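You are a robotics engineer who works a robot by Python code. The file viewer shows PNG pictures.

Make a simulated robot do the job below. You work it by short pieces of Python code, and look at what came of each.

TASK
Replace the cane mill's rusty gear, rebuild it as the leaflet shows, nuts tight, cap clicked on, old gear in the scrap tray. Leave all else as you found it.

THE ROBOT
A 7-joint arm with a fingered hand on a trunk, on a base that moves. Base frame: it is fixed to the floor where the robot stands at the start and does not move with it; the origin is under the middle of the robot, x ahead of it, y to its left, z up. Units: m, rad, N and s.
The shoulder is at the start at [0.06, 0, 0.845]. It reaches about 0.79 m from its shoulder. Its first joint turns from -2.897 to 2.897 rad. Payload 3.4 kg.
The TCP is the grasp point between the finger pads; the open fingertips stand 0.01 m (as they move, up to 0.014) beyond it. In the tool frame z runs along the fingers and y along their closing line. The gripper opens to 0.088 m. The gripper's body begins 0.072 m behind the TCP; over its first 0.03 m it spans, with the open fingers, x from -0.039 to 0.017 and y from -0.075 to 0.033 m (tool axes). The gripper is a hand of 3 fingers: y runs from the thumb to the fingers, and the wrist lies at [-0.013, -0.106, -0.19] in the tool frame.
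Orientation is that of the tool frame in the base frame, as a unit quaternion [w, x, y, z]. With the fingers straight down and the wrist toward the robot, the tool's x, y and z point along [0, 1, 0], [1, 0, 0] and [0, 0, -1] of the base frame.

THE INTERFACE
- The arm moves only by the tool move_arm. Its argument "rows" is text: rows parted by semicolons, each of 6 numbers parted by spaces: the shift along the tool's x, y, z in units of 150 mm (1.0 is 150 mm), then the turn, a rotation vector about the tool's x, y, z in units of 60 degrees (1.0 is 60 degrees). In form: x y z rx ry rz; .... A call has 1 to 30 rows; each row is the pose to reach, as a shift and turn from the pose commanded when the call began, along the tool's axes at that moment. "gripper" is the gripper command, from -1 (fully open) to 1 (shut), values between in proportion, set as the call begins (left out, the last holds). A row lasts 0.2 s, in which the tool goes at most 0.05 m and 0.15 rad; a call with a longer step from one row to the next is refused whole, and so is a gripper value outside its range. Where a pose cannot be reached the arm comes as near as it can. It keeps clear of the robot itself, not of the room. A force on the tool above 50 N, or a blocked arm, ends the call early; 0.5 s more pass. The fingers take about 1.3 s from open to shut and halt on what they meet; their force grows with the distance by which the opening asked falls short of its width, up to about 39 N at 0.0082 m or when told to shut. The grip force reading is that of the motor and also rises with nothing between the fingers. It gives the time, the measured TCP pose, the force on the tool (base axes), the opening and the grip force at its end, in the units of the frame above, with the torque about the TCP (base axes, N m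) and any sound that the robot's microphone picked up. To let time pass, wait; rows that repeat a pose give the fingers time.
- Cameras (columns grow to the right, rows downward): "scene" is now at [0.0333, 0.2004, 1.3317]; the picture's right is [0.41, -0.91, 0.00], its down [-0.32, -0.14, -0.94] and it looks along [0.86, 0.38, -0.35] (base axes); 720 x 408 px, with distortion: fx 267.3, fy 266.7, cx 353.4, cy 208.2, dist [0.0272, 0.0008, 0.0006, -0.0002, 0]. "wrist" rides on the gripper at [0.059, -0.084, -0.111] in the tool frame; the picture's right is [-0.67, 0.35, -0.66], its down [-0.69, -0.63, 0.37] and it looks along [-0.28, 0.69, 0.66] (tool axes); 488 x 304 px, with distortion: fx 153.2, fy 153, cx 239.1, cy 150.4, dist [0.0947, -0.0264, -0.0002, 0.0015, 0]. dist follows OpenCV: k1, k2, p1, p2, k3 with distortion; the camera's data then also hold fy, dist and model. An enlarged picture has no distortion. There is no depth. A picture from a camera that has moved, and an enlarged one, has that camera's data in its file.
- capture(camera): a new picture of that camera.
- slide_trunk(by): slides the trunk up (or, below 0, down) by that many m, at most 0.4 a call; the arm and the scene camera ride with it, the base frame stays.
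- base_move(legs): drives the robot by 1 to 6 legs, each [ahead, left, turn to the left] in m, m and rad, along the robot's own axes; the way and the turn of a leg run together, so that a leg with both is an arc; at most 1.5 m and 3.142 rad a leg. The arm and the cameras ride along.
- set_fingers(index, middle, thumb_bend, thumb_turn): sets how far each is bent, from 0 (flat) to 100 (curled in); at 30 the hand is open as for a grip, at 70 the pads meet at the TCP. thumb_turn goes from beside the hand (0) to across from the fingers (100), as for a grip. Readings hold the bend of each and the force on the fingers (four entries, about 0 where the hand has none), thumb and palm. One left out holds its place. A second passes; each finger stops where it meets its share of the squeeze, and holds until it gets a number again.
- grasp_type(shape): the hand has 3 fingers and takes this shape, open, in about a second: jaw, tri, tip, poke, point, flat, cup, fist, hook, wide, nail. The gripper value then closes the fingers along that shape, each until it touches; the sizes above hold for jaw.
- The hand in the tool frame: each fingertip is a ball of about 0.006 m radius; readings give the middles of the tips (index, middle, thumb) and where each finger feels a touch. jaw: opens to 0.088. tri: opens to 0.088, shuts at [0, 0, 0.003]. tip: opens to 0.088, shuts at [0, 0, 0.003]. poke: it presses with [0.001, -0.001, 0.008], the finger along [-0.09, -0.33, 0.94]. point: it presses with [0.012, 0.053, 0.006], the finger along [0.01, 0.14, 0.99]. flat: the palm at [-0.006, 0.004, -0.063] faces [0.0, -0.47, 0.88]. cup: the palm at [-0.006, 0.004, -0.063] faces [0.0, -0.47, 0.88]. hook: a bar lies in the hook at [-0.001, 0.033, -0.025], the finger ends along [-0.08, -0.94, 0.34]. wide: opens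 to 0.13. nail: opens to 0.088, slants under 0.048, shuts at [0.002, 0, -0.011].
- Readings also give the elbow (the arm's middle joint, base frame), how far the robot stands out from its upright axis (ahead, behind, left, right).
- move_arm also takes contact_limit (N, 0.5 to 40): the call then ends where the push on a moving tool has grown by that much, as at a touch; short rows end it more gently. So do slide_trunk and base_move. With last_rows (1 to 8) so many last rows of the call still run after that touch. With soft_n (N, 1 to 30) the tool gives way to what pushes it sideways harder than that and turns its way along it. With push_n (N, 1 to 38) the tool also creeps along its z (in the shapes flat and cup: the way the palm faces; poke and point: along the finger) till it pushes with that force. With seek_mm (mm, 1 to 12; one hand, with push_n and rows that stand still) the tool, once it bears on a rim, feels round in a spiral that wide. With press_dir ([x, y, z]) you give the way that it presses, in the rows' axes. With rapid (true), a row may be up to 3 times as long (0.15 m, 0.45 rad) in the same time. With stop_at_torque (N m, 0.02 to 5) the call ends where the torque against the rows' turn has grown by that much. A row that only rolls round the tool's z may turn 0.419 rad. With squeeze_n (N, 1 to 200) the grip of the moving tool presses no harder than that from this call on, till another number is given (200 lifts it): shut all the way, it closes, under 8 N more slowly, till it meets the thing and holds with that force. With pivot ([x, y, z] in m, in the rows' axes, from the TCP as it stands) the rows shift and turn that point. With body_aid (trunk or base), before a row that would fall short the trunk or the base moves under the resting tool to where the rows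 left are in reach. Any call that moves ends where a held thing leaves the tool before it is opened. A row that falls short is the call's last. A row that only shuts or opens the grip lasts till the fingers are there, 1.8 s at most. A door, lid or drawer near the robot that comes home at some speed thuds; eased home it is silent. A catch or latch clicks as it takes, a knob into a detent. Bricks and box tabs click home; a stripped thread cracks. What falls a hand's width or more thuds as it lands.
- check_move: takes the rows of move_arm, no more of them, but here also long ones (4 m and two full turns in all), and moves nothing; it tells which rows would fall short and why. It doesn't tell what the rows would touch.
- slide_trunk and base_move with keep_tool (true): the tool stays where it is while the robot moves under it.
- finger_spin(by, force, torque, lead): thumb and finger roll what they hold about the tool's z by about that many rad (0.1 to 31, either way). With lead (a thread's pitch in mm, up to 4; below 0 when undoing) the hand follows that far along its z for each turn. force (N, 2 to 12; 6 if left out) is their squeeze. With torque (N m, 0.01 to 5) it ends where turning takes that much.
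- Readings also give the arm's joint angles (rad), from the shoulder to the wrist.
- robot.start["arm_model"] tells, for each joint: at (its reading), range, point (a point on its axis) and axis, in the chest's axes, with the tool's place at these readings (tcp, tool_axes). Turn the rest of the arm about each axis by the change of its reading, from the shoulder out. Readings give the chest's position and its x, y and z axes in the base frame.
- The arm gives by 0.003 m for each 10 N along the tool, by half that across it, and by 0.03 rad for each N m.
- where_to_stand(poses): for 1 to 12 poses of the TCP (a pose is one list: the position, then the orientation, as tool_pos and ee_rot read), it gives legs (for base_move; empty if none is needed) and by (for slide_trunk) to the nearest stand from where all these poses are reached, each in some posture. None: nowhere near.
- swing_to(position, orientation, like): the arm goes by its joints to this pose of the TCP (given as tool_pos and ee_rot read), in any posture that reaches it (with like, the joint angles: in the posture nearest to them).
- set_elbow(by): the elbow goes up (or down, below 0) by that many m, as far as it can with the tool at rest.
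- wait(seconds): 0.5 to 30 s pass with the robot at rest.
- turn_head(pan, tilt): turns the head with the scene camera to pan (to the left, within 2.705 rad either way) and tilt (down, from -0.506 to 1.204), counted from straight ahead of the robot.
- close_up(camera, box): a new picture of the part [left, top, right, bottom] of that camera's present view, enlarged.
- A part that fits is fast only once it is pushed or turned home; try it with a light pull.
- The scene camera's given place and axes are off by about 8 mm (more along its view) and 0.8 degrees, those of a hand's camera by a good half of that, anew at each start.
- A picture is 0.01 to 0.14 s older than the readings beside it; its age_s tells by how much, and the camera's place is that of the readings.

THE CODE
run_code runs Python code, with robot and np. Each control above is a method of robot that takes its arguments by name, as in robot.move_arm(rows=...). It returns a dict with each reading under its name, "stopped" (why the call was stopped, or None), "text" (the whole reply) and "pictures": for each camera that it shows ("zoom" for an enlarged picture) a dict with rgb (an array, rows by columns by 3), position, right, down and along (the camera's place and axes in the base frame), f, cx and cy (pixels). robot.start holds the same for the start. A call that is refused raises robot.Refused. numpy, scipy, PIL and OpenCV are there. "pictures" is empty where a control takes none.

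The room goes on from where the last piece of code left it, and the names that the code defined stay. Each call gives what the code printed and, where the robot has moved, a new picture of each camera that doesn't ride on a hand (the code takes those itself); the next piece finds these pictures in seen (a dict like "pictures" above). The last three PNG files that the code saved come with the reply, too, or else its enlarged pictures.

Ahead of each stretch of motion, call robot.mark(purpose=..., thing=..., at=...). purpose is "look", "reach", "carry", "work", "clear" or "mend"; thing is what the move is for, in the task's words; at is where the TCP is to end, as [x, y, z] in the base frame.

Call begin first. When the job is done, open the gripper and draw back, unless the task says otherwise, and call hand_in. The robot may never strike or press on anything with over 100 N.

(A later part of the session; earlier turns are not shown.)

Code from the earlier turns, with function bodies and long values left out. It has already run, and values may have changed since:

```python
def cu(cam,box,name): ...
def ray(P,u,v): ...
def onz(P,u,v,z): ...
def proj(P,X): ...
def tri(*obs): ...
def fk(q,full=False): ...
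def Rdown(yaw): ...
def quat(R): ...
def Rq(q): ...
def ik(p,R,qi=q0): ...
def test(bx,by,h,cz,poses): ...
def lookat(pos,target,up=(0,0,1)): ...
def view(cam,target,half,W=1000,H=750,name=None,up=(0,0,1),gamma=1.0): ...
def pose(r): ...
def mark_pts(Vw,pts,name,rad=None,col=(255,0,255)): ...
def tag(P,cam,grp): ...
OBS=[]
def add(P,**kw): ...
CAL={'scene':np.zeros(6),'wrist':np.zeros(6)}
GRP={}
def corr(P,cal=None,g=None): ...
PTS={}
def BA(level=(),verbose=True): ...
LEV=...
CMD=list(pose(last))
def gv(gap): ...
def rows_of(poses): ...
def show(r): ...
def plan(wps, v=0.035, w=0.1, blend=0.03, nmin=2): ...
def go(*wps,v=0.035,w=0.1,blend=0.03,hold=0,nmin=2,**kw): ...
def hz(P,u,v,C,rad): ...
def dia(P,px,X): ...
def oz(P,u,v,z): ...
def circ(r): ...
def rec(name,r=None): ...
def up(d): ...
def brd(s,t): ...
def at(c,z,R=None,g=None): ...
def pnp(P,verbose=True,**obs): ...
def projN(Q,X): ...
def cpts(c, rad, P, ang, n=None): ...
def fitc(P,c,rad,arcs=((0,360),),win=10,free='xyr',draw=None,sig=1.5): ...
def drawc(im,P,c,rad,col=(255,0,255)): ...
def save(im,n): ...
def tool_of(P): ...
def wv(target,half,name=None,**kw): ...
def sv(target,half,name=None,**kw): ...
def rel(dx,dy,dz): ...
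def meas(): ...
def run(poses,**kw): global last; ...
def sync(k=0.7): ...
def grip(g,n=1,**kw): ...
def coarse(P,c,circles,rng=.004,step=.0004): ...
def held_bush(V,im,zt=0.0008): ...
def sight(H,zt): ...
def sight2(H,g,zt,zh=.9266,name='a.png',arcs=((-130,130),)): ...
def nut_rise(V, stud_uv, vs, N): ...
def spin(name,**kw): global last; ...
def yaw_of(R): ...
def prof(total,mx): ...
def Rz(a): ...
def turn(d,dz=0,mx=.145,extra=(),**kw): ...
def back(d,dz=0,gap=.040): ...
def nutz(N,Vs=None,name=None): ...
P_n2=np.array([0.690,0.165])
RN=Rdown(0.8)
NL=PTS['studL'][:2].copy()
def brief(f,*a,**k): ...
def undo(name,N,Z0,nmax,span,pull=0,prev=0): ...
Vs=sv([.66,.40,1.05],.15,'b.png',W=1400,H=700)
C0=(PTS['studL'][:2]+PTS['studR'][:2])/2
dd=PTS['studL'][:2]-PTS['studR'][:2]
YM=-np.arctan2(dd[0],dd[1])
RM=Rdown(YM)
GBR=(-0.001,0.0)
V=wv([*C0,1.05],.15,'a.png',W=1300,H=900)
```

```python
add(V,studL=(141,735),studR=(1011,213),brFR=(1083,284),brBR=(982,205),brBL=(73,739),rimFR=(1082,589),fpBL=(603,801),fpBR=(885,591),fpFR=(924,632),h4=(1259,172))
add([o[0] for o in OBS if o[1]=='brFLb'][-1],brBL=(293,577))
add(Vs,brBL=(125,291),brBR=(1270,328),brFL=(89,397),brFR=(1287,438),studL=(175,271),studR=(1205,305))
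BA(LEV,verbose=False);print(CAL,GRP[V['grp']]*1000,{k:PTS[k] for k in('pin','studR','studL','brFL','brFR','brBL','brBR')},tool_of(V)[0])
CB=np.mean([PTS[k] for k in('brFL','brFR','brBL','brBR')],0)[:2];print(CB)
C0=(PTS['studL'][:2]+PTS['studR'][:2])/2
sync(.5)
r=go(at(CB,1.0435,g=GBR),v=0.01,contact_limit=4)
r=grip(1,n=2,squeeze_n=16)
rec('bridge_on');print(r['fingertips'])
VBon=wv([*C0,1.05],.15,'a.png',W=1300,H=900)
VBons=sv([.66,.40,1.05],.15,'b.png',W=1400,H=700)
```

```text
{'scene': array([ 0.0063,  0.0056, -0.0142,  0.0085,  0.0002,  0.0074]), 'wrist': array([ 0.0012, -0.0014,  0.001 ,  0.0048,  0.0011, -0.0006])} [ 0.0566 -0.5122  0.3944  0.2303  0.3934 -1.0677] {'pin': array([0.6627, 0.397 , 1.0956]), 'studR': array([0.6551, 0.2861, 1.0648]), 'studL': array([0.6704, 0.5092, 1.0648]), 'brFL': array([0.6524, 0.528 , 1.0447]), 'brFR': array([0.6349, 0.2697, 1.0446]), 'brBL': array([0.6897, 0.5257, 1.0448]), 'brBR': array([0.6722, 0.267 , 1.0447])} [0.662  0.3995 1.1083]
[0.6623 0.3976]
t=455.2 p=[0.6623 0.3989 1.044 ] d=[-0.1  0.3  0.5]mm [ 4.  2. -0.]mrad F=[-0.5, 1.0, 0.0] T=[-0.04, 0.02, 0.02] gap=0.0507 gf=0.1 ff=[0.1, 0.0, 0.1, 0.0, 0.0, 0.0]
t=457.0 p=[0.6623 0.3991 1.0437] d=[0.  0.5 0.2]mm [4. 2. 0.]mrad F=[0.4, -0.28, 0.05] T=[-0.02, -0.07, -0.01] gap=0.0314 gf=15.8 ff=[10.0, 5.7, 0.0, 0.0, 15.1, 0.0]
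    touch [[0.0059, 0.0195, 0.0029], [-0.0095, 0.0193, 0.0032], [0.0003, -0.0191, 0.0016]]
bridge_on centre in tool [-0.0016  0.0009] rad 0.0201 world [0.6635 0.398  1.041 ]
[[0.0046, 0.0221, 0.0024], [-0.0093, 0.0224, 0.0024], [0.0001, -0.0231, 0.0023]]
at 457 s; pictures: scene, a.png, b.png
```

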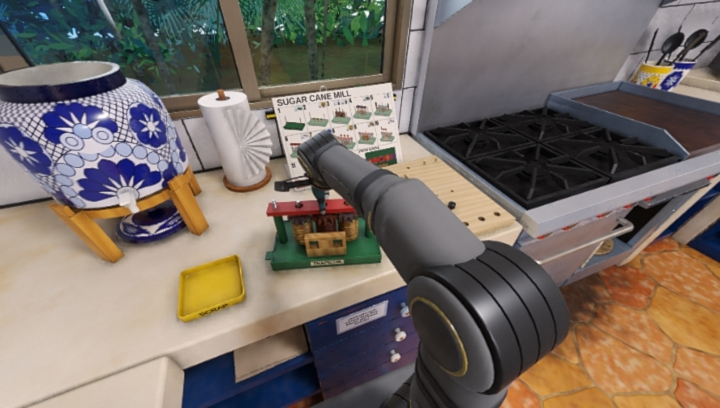

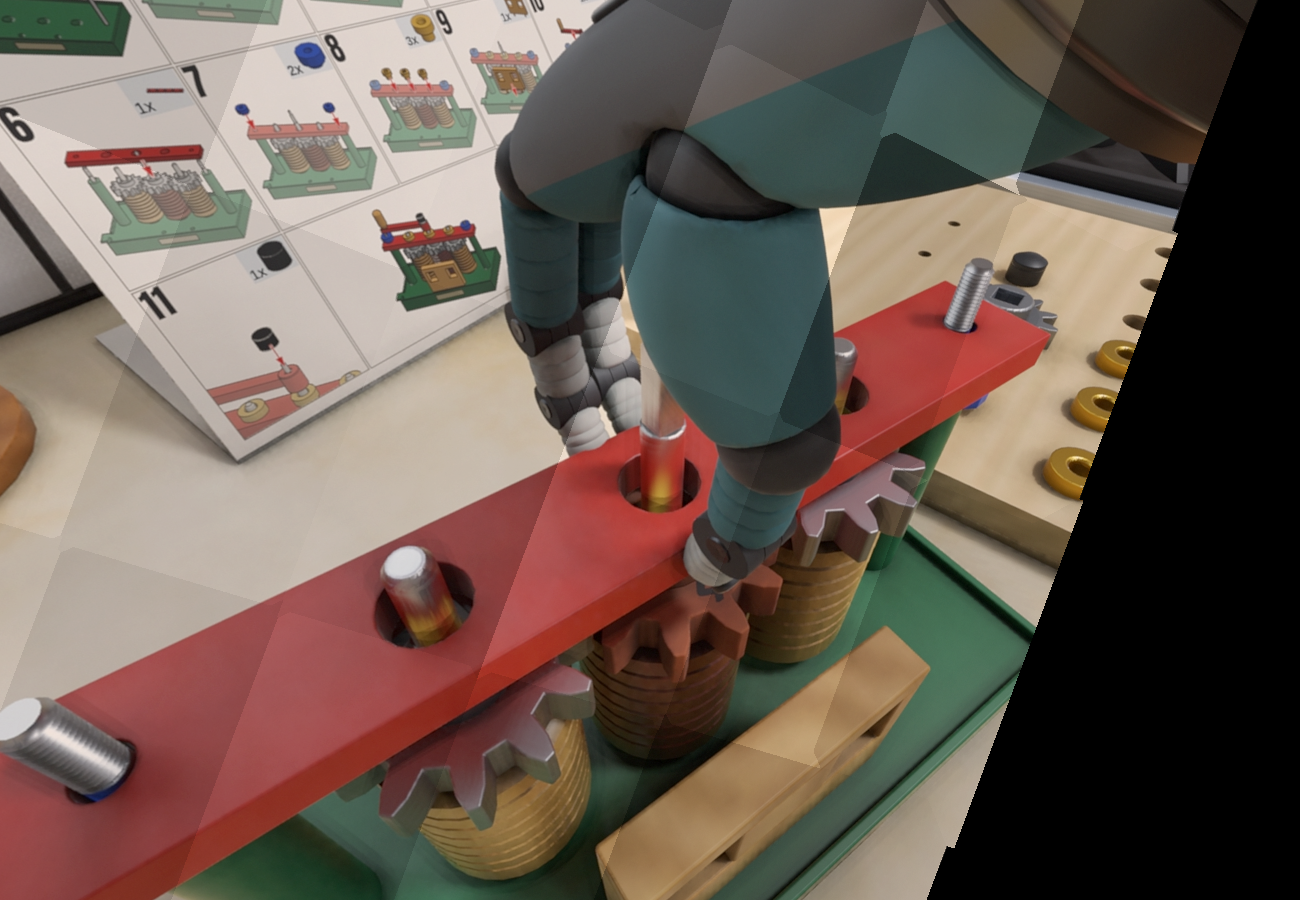

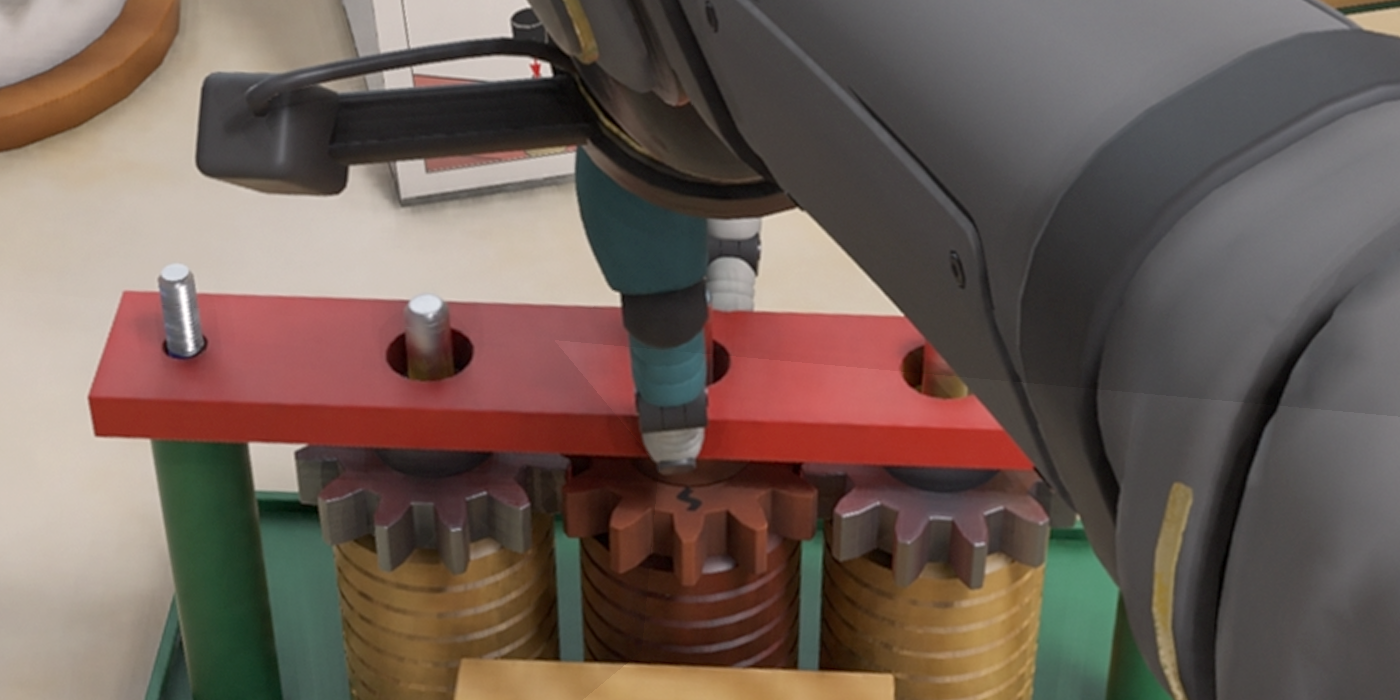

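```python
robot.mark(purpose='carry',thing='red bridge to the parts board',at=[0.797,0.10,0.938])
r=go(up(0.076),v=0.008,contact_limit=10)
VBup=wv([*C0,1.09],.16,'a.png',W=1300,H=900)
VBups=sv([.66,.40,1.07],.15,'b.png',W=1400,H=800)
```

```text
t=461.1 p=[0.662  0.3974 1.1201] d=[-0.3 -1.2  0.6]mm [2. 3. 1.]mrad F=[0.6, 0.0, -2.7] T=[0.01, 0.0, 0.0] gap=0.0309 gf=15.5 ff=[9.8, 5.3, 0.0, 0.0, 15.2, 0.0]
    touch [[0.0051, 0.0198, 0.0026], [-0.0097, 0.0179, 0.0028], [0.0002, -0.0195, 0.0023]]
at 461 s; pictures: scene, a.png, b.png
```

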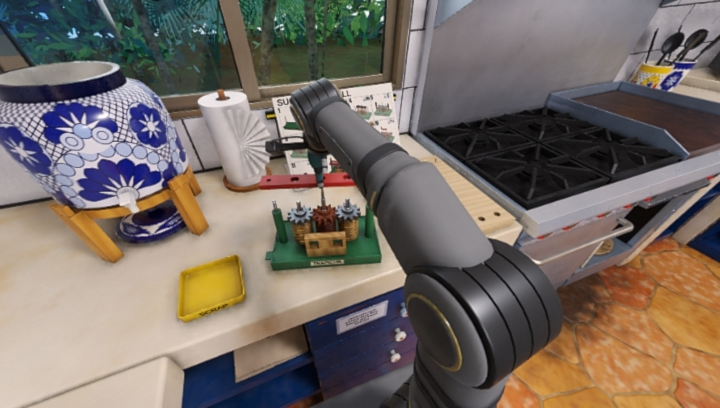

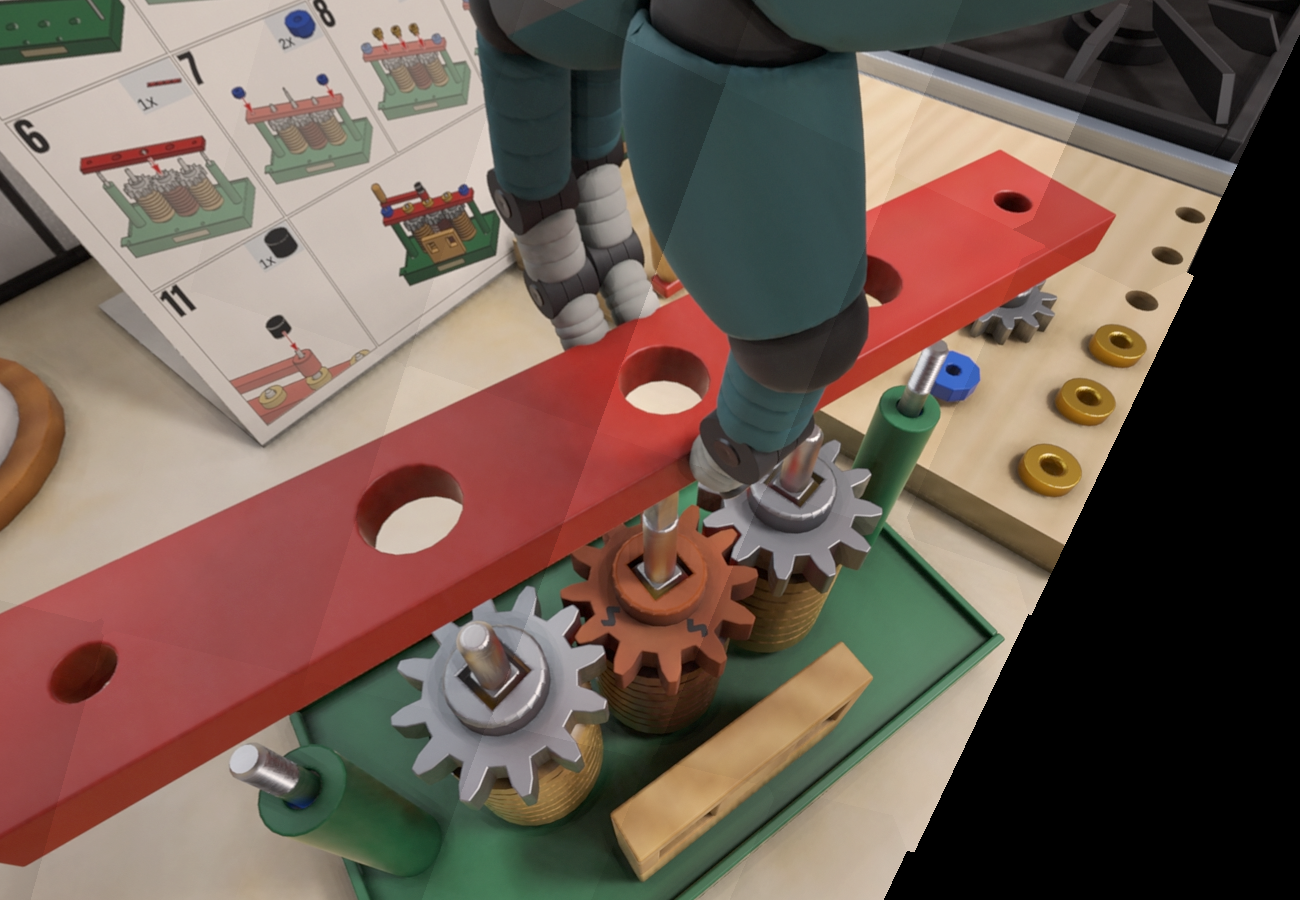

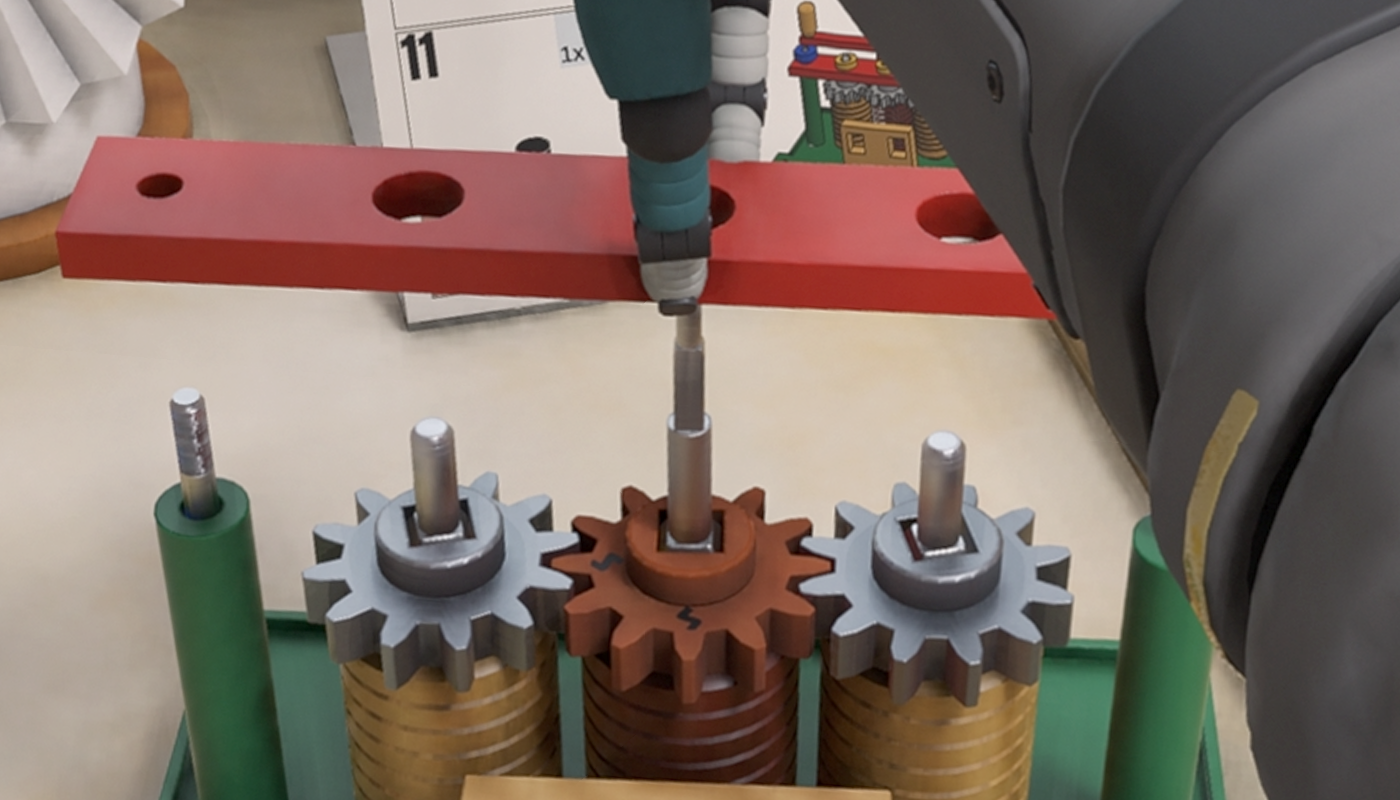

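```python
P_br=np.array([0.792,0.09])
r=go(([0.70,0.385,1.126],RM),([0.785,0.20,1.10],RM),at(P_br,1.02,g=GBR),at(P_br,0.952,g=GBR),v=0.028,blend=.04)
V=wv([*P_br,.94],.17,'a.png',W=1300,H=900)
VG3s=sv([.66,.40,1.03],.125,'b.png',W=1400,H=900)
```

```text
t=465.9 p=[0.7918 0.0903 0.9502] d=[-0.3 -0.7 -1.8]mm [3. 2. 2.]mrad F=[-0.1, -1.0, -3.2] T=[-0.02, -0.04, 0.03] gap=0.0309 gf=15.9 ff=[9.6, 5.3, 0.1, 0.0, 15.1, 0.0]
    touch [[0.0043, 0.0193, 0.0027], [-0.0093, 0.0178, 0.0026], [0.0001, -0.0193, 0.002]]
at 466 s; pictures: scene, a.png, b.png
```

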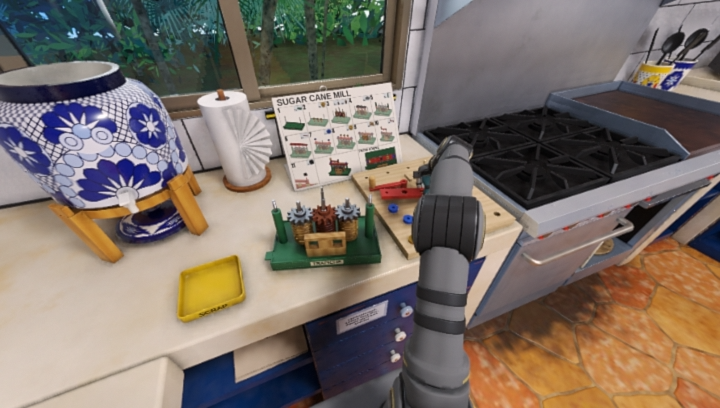

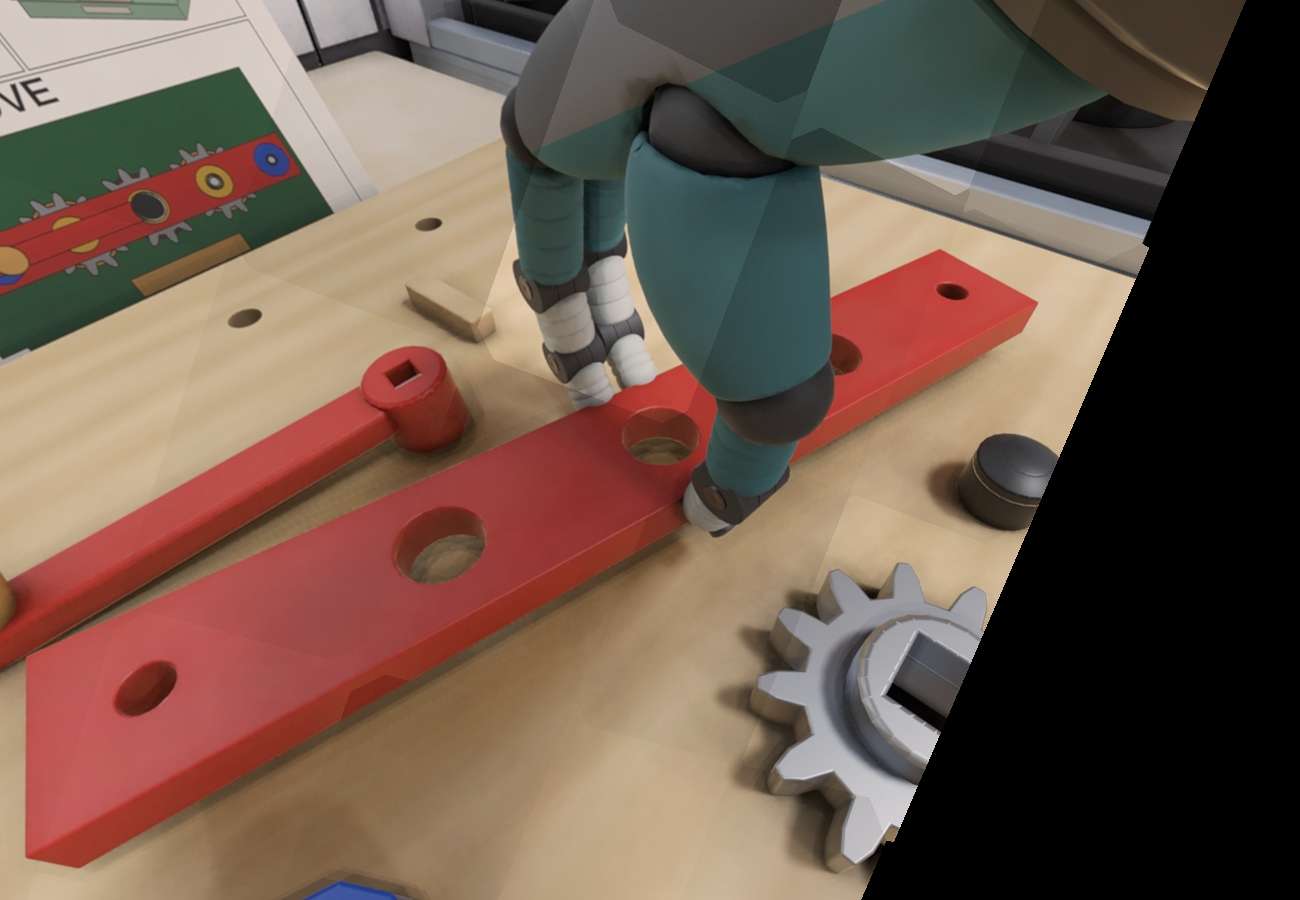

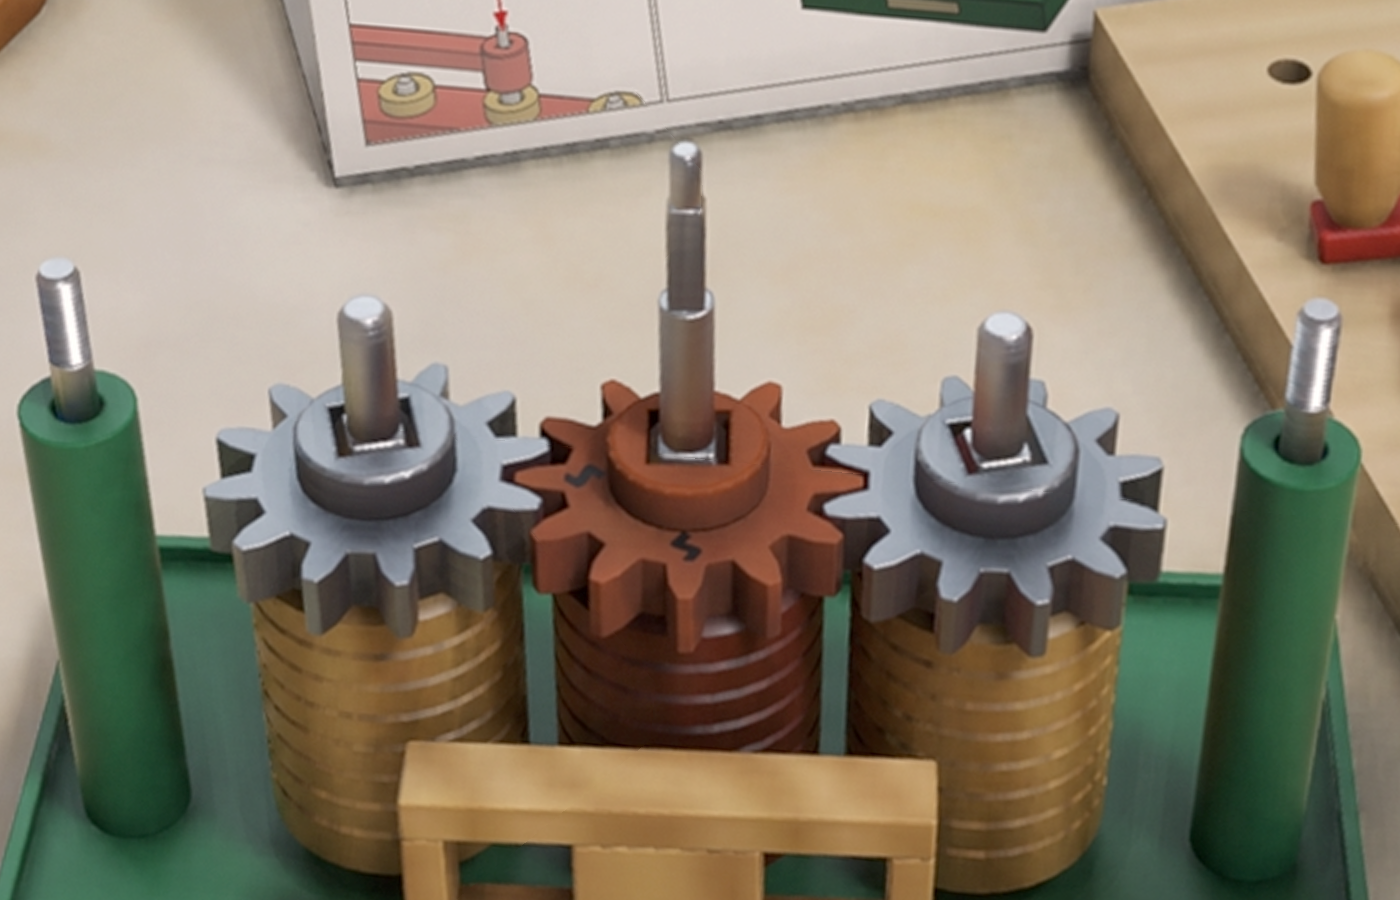

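```python
r=go(up(-0.019),v=0.004,contact_limit=5)
rec('bridge_park')
robot.mark(purpose='clear',thing='red bridge',at=list(CMD[0]+[0,0,.06]))
r=grip(gv(0.050))
VBp=wv([*P_br,.94],.17,'a.png',W=1300,H=900)
# rusty gear from the wrist view taken with the bridge lifted, and from the scene camera
pnp(VBup,studL=(246,762),shL=(475,638),rimFR=(1004,638),fpBL=(611,815),fpBR=(843,643),fpFR=(873,678),h4=(1141,300))
tt=[(563,594),(582,636),(623,678),(673,683),(719,660),(750,620),(755,570),(727,530),(693,507)]
for z in(1.021,1.023,1.025):
    X=np.array([oz(VBup,*uv,z) for uv in tt]);A=np.c_[2*X[:,:2],np.ones(len(X))];s=np.linalg.lstsq(A,(X[:,:2]**2).sum(1),rcond=None)[0]
    print(z,s[:2],np.sqrt(s[2]+s[0]**2+s[1]**2),(np.degrees(np.arctan2(*(X[:,:2]-s[:2])[:,::-1].T))+15)%30-15)
CG=np.array([.6622,.3973])
print('hub dia',dia(VG3s,160,[*CG,1.03]),'hub top',hz(VG3s,689,444,CG,0),hz(VG3s,689,499,CG,.015),'hub bot',hz(VG3s,689,530,CG,.015),'tooth top',hz(VG3s,686,595,CG,.033),'bot',hz(VG3s,686,654,CG,.033))
print('sq hole',dia(VG3s,82,[*CG,1.03]),'sq shaft',dia(VG3s,62,[*CG,1.03]))
```

```text
t=467.9 p=[0.7927 0.0905 0.9375] d=[ 0.6 -0.5  0. ]mm [3. 0. 1.]mrad F=[1.0, -0.5, -0.5] T=[0.01, -0.03, 0.01] gap=0.031 gf=16.1 ff=[9.8, 6.0, 0.0, 0.1, 15.3, 0.0]
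   STOP stopped in row 7: the force on the tool changed by as much as was asked; the commanded pose now lies on the row's line, as far along as the tool got
    touch [[0.0052, 0.018, 0.0036], [-0.0092, 0.0186, 0.0031], [-0.0006, -0.02, 0.0011]]
bridge_park centre in tool [-0.0028 -0.0002] rad 0.0199 world [0.7922 0.0879 0.9353]
t=469.3 p=[0.7925 0.0906 0.9372] d=[ 0.5 -0.4 -0.3]mm [3. 2. 1.]mrad F=[0.24, 0.07, 0.01] T=[0.0, -0.02, 0.02] gap=0.0486 gf=0.1 ff=[0.0, 0.0, 0.0, 0.0, 0.0, 0.0]
pnp [ 1.0384  0.1218  1.2643  1.3994  1.6887 -1.8491] TCP shift mm [-0.1421  0.1456  0.3927] res [ 0.5 -0.8 -1.5 -1.2  0.2  1.5  1.   1.1 -0.7 -0.6  0.4  0.1 -0.2 -0.5]
1.021 [0.6617 0.3973] 0.031231784617045923 [-2.7236 -3.2973  0.9661 -1.9552 -2.833  -1.4632  1.1398  2.9126 -0.2302]
1.023 [0.661  0.3979] 0.030937121525638784 [-2.7236 -3.2973  0.9661 -1.9552 -2.833  -1.4632  1.1398  2.9126 -0.2302]
1.025 [0.6603 0.3985] 0.030642458434228984 [-2.7236 -3.2973  0.9661 -1.9552 -2.833  -1.4632  1.1398  2.9126 -0.2302]
hub dia 0.0293 hub top 1.029 1.0288 hub bot 1.0213 tooth top 1.022 bot 1.0075
sq hole 0.015 sq shaft 0.0114
at 469 s; pictures: scene, a.png
```

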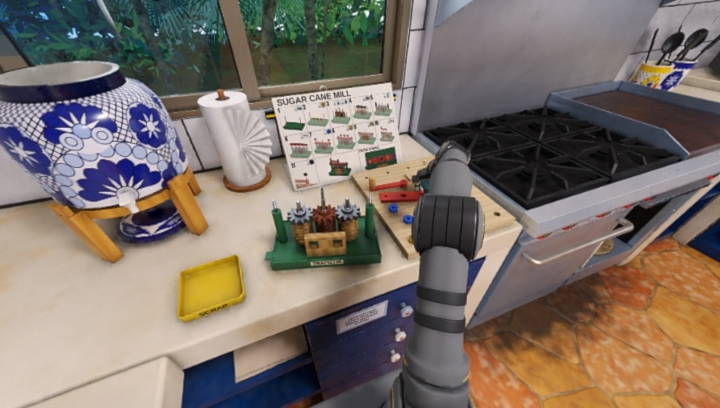

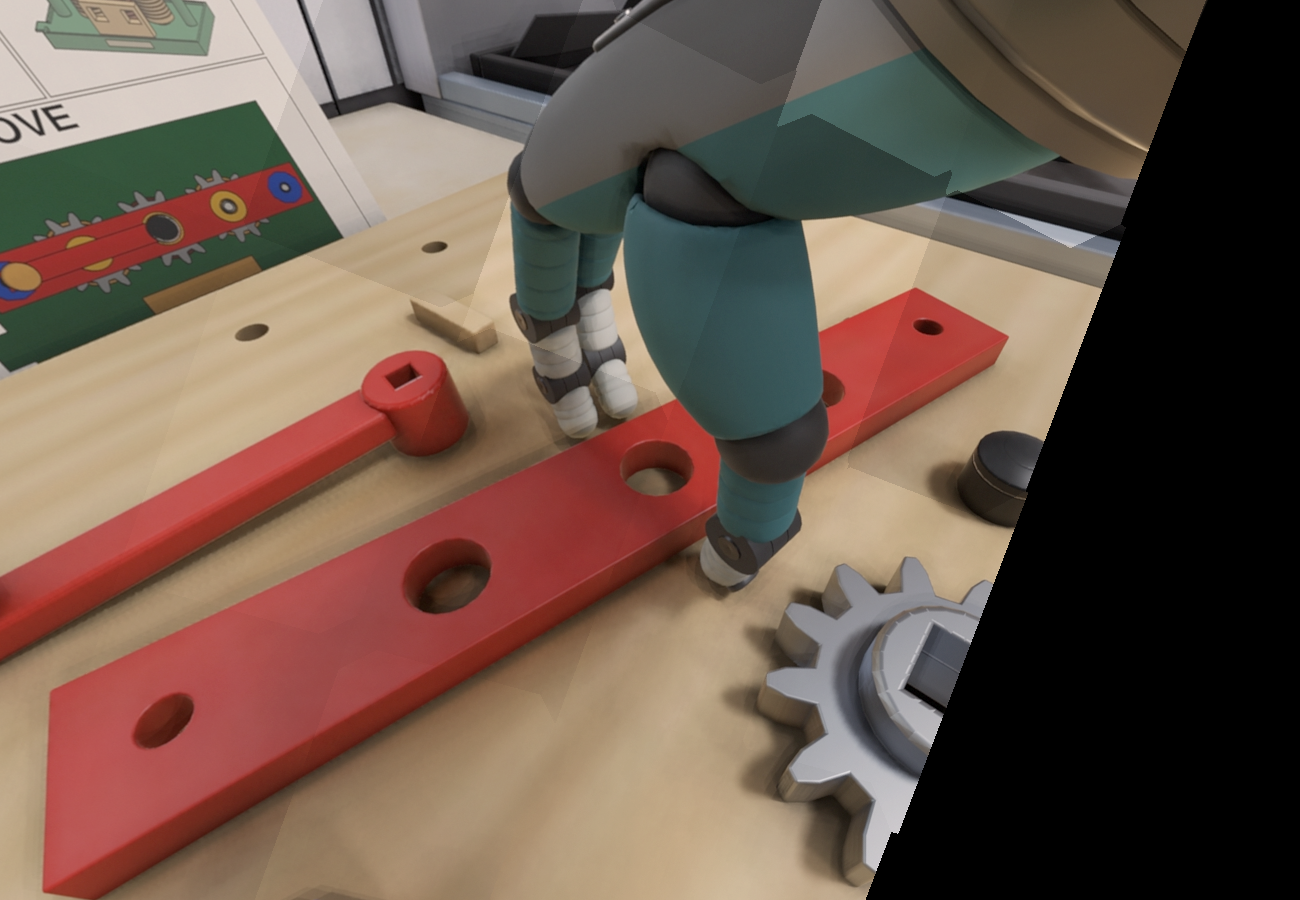

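```python
CG=np.array([0.6620,0.3974]);GG=(-0.0015,-0.005)
robot.mark(purpose='reach',thing='rusty gear',at=[*CG,1.0315])
r=go(up(0.08),([0.75,0.25,1.125],RM),at(CG,1.135,g=GG),at(CG,1.108,g=GG),blend=.04,gripper=gv(0.047))
VOG=wv([*CG,1.03],.09,'a.png',W=1300,H=1000)
```

```text
t=473.4 p=[0.6669 0.3972 1.1103] d=[-0.2 -1.4  2.3]mm [ 2. -1. -1.]mrad F=[0.0, -0.2, -0.6] T=[0.02, -0.01, -0.02] gap=0.0469 gf=0.0 ff=[0.0, 0.0, 0.0, 0.0, 0.0, 0.1]
at 473 s; pictures: scene, a.png
```

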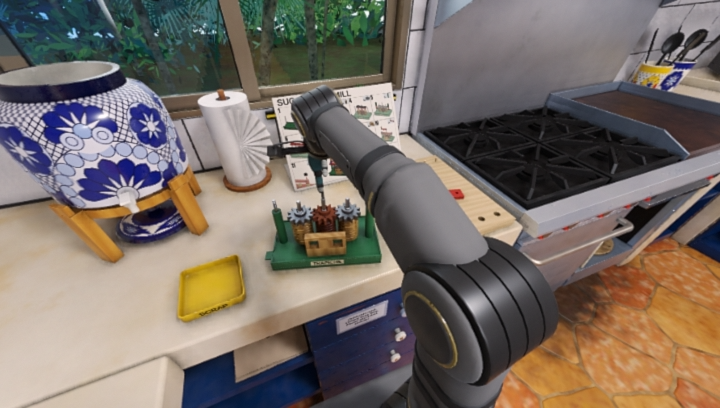

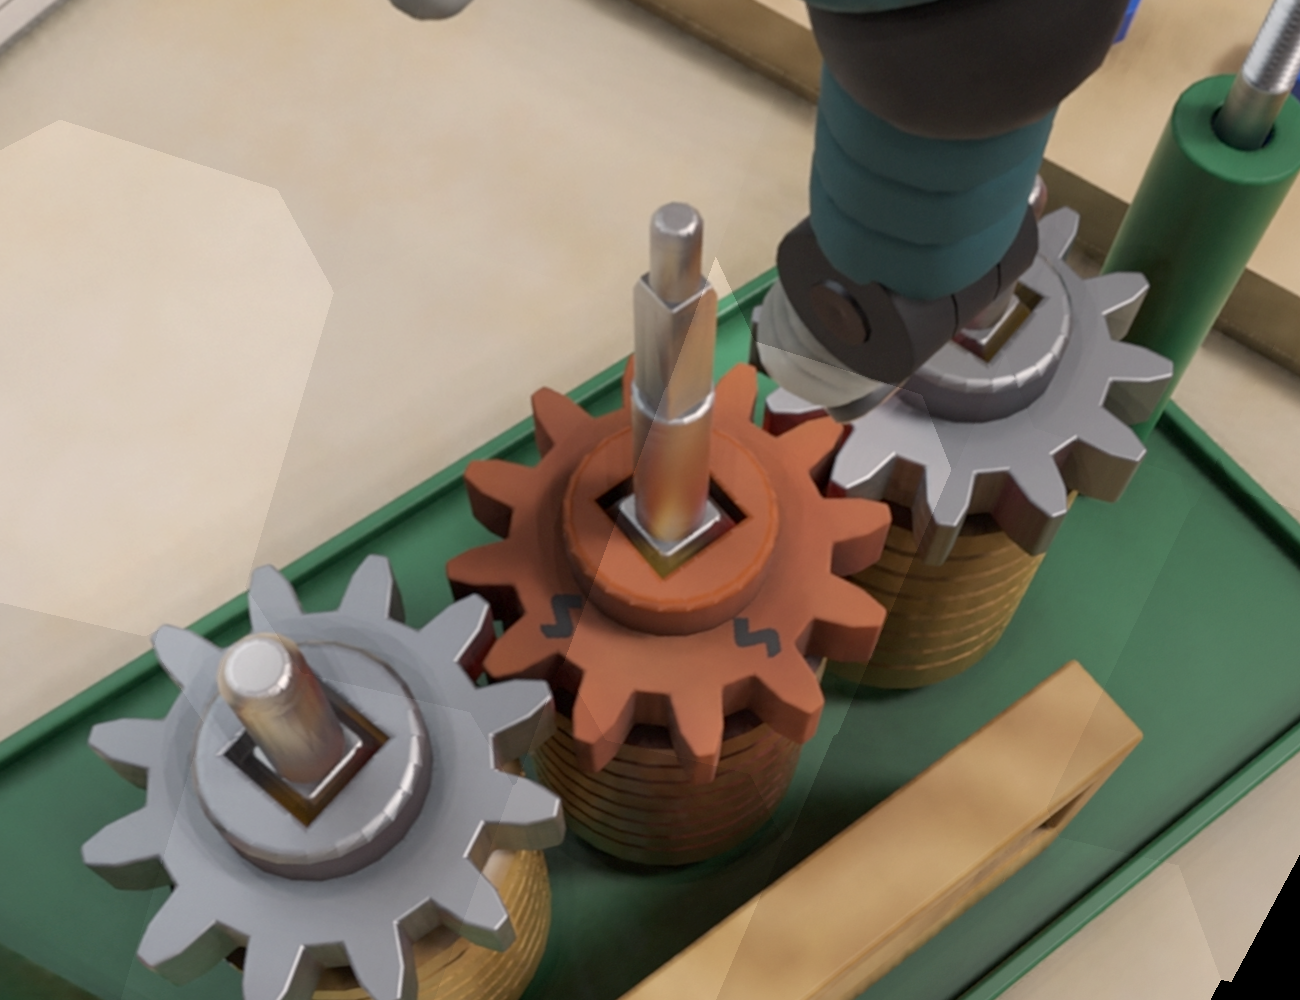

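```python
pnp(VOG,pin=(677,215),shL=(257,668),fpBR=(1075,659),fpFR=(1142,738))
def gearfit(V,tt,z):
    X=np.array([oz(V,*uv,z) for uv in tt]);A=np.c_[2*X[:,:2],np.ones(len(X))];s=np.linalg.lstsq(A,(X[:,:2]**2).sum(1),rcond=None)[0]
    ph=np.degrees(np.arctan2(*(X[:,:2]-s[:2])[:,::-1].T));m=np.degrees(np.angle(np.exp(1j*np.radians(ph*12)).mean()))/12
    print('z',z,'centre',s[:2],'r',round(np.sqrt(s[2]+s[0]**2+s[1]**2),4),'phase',round(m,2),((ph-m+15)%30-15).round(1));return s[:2],m
def sqfit(V,cs,z):
    X=np.array([oz(V,*uv,z) for uv in cs])[:,:2];d=np.diff(X,axis=0);print('square',X.round(4).tolist(),'sides',np.linalg.norm(d,axis=1).round(4),'angles',((np.degrees(np.arctan2(d[:,1],d[:,0]))+45)%90-45).round(1))
ttO=[(540,391),(468,469),(450,570),(487,668),(584,738),(705,752),(813,706),(880,617),(888,511),(842,422),(748,365)]
for z in(1.0213,1.0225):gearfit(VOG,ttO,z)
sqfit(VOG,[(595,501),(664,578),(749,516)],1.029)
sqfit(VOG,[(616,509),(665,559),(723,517)],1.029)
sqfit(VOG,[(641,279),(673,310),(714,287)],1.0837)
gearfit(VOG,[(91,738),(85,856),(145,963),(506,932),(560,808),(548,688),(481,597),(378,556),(262,568),(158,630)],1.0213)
gearfit(VOG,[(836,482),(946,522),(1056,512),(1140,455),(1171,370),(1145,278),(1070,211)],1.0213)
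sync(.6)
r=go(at(CG,1.046,g=GG),v=0.012,contact_limit=3)
if not r['stopped']: r=go(at(CG,1.0312,g=GG),v=0.003,contact_limit=2.5)
V=wv([*CG,1.04],.07,'a.png')
Vs=sv([*CG,1.05],.07,'b.png')
```

```text
pnp [ 0.5277  1.2014  0.5888 -0.962   1.211  -0.7796] TCP shift mm [0.3447 1.0324 0.552 ] res [-0.8  1.2 -0.8 -1.2  0.6  1.4  0.7 -1.3]
z 1.0213 centre [0.6623 0.3968] r 0.032 phase -2.01 [ 0.1  0.8  0.7 -0.3  0.3 -0.  -0.6 -0.4  0.3 -0.8 -0.1]
z 1.0225 centre [0.6618 0.3972] r 0.0318 phase -2.01 [ 0.1  0.8  0.7 -0.3  0.3 -0.  -0.6 -0.4  0.3 -0.8 -0.1]
square [[0.6709, 0.4035], [0.6556, 0.4038], [0.6552, 0.3886]] sides [0.0153 0.0152] angles [-0.9 -1.4]
square [[0.668, 0.4021], [0.6577, 0.4018], [0.6574, 0.3914]] sides [0.0103 0.0104] angles [ 1.5 -1.5]
square [[0.6657, 0.399], [0.6604, 0.399], [0.6598, 0.3936]] sides [0.0053 0.0054] angles [ 0.4 -6.2]
z 1.0213 centre [0.6657 0.4547] r 0.0323 phase 11.24 [ 0.2 -0.8 -0.4 -1.   0.1  0.7  1.1  0.5  0.1 -0.5]
z 1.0213 centre [0.6596 0.3405] r 0.0319 phase 10.65 [-0.2  0.4 -0.1 -0.1 -0.6  0.3  0.4]
t=476.4 p=[0.6679 0.3968 1.0456] d=[ 0.8 -1.7 -0.4]mm [2. 0. 1.]mrad F=[1.0, -0.1, -0.2] T=[-0.01, 0.01, -0.02] gap=0.0469 gf=0.1 ff=[0.0, 0.1, 0.0, 0.0, 0.0, 0.0]
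t=478.4 p=[0.6664 0.3998 1.0309] d=[-0.7  1.2 -0.3]mm [2. 1. 0.]mrad F=[-0.2, 0.3, -0.2] T=[0.0, 0.02, 0.0] gap=0.0469 gf=0.0 ff=[0.0, 0.0, 0.0, 0.1, 0.0, 0.0]
at 478 s; pictures: scene, a.png, b.png
```

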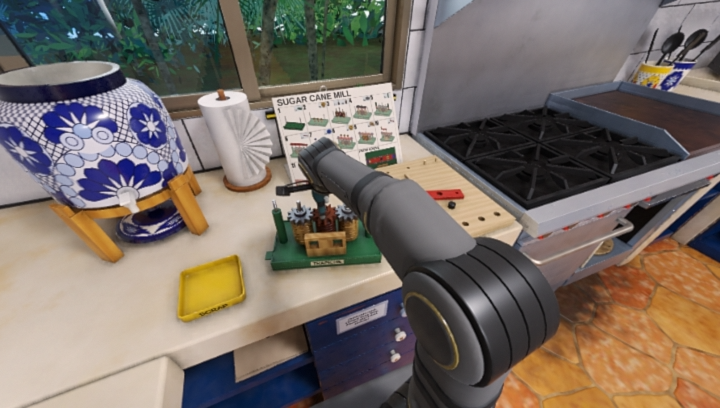

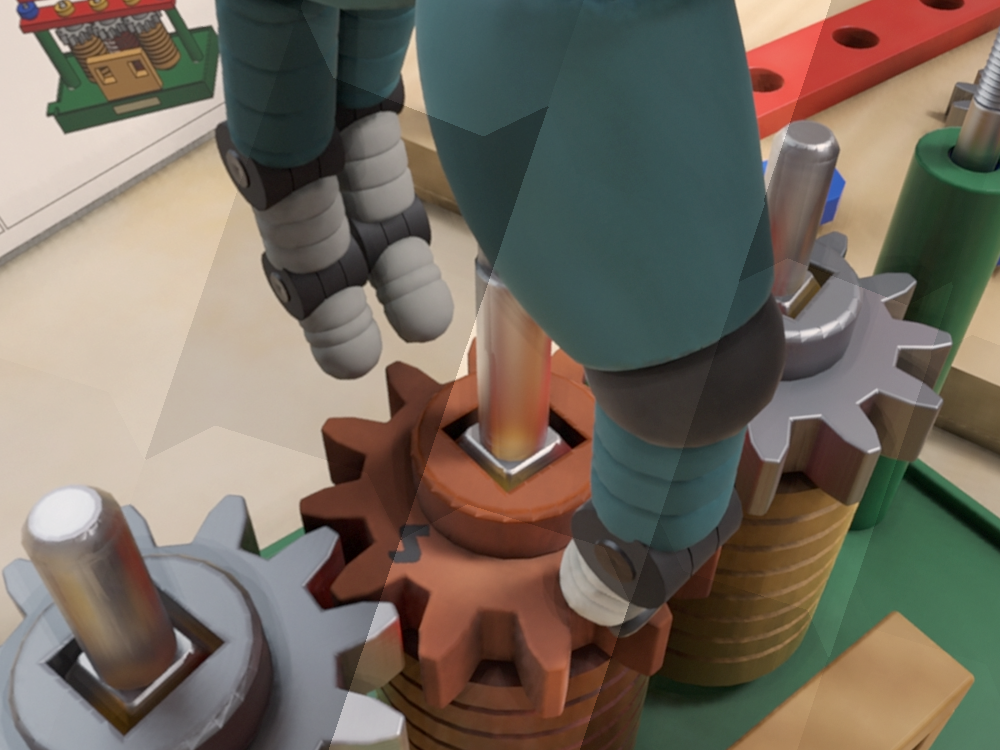

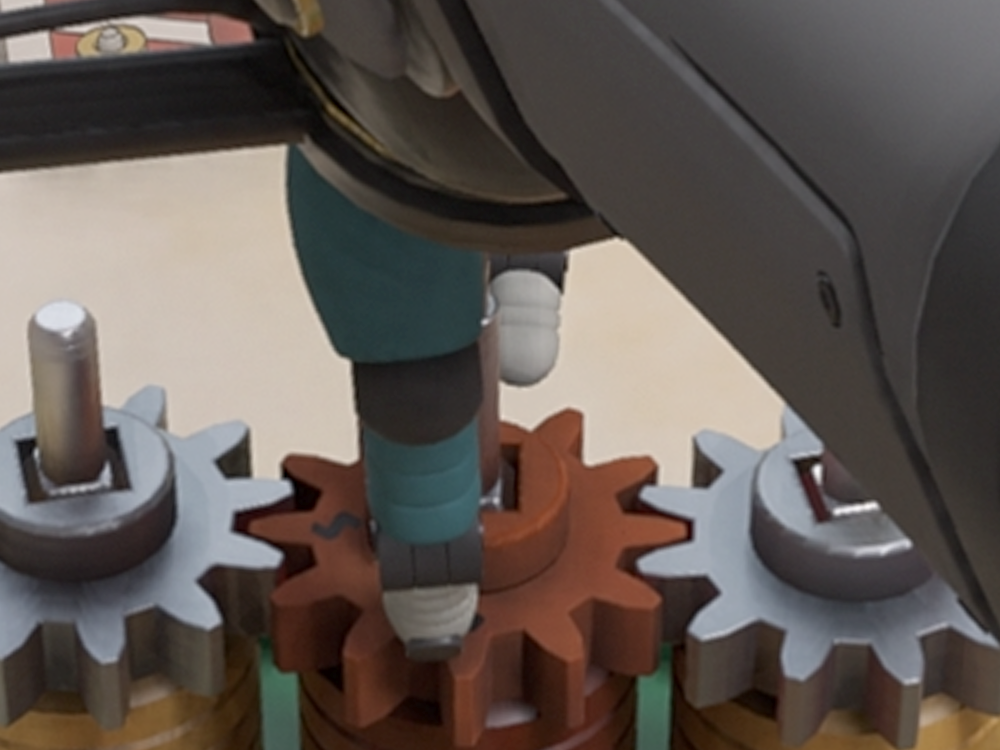

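```python
r=grip(1,n=2,squeeze_n=15)
rec('gear_on');print(r['fingertips'])
VOG2=wv([*CG,1.03],.07,'a.png')
```

```text
t=480.3 p=[0.6666 0.3995 1.0308] d=[-0.5  0.9 -0.4]mm [2. 0. 1.]mrad F=[0.27, 0.03, 0.58] T=[0.03, -0.01, 0.01] gap=0.0205 gf=10.3 ff=[7.1, 4.5, 0.0, 0.0, 10.3, 0.1]
    touch [[0.0033, 0.009, 0.0037], [-0.0083, 0.0093, 0.0042], [-0.001, -0.0188, 0.0019]]
gear_on centre in tool [-0.0028 -0.0043] rad 0.0146 world [0.6619 0.3972 1.0274]
[[0.0055, 0.0127, 0.003], [-0.0101, 0.0137, 0.0028], [0.0, -0.0234, 0.0032]]
at 480 s; pictures: scene, a.png
```

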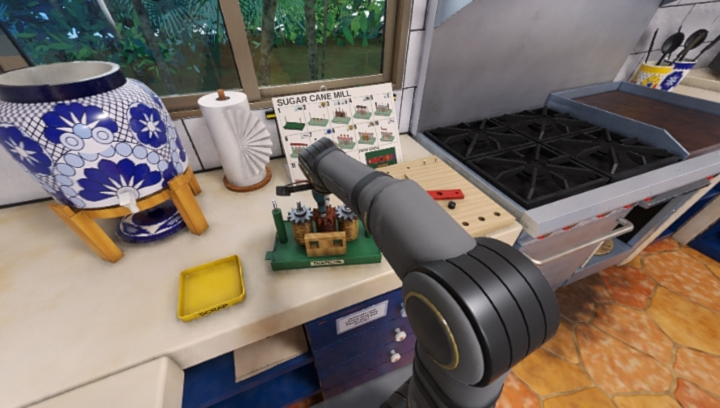

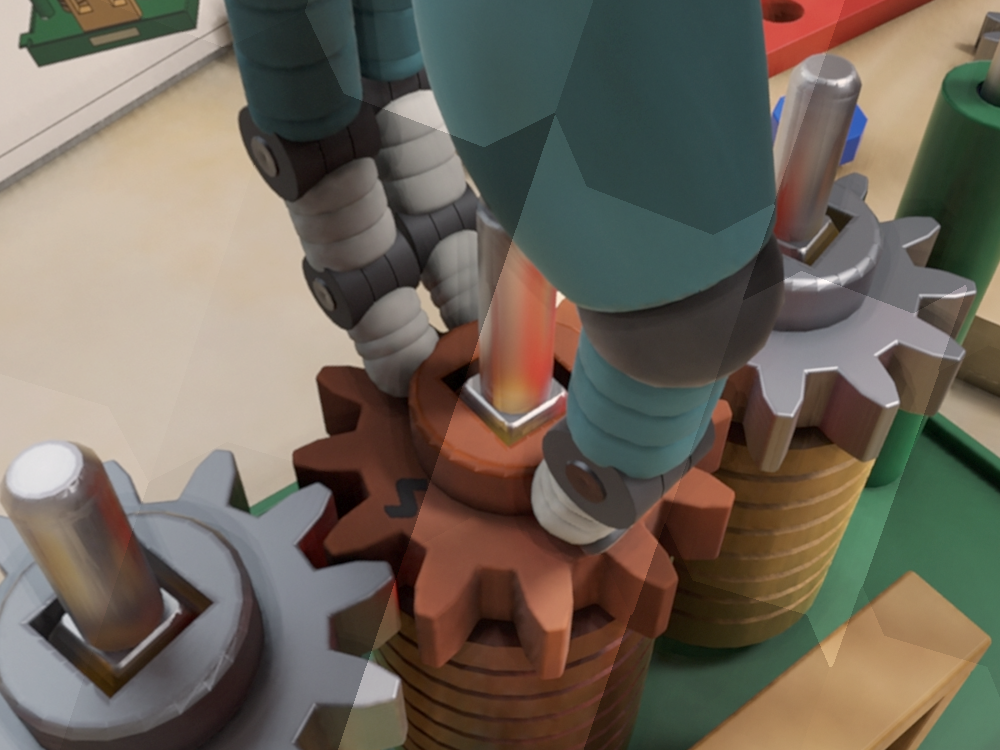

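```python
P_tray=np.array([0.572,0.667])
robot.mark(purpose='carry',thing='rusty gear to the scrap tray',at=[*P_tray,0.935])
r=go(up(0.028),v=0.006,contact_limit=8)
V=wv([*CG,1.04],.07,'a.png')
Vs=sv([*CG,1.03],.10,'b.png')
```

```text
t=482.2 p=[0.6677 0.3996 1.0591] d=[ 0.6  1.  -0.1]mm [1. 2. 1.]mrad F=[-1.0, 0.3, -1.7] T=[0.02, -0.02, 0.0] gap=0.0199 gf=15.1 ff=[8.1, 4.8, 0.0, 0.0, 12.7, 0.0]
    touch [[0.0017, 0.0089, 0.0031], [-0.0093, 0.0089, 0.0034], [-0.0009, -0.0184, 0.0016]]
at 482 s; pictures: scene, a.png, b.png
```

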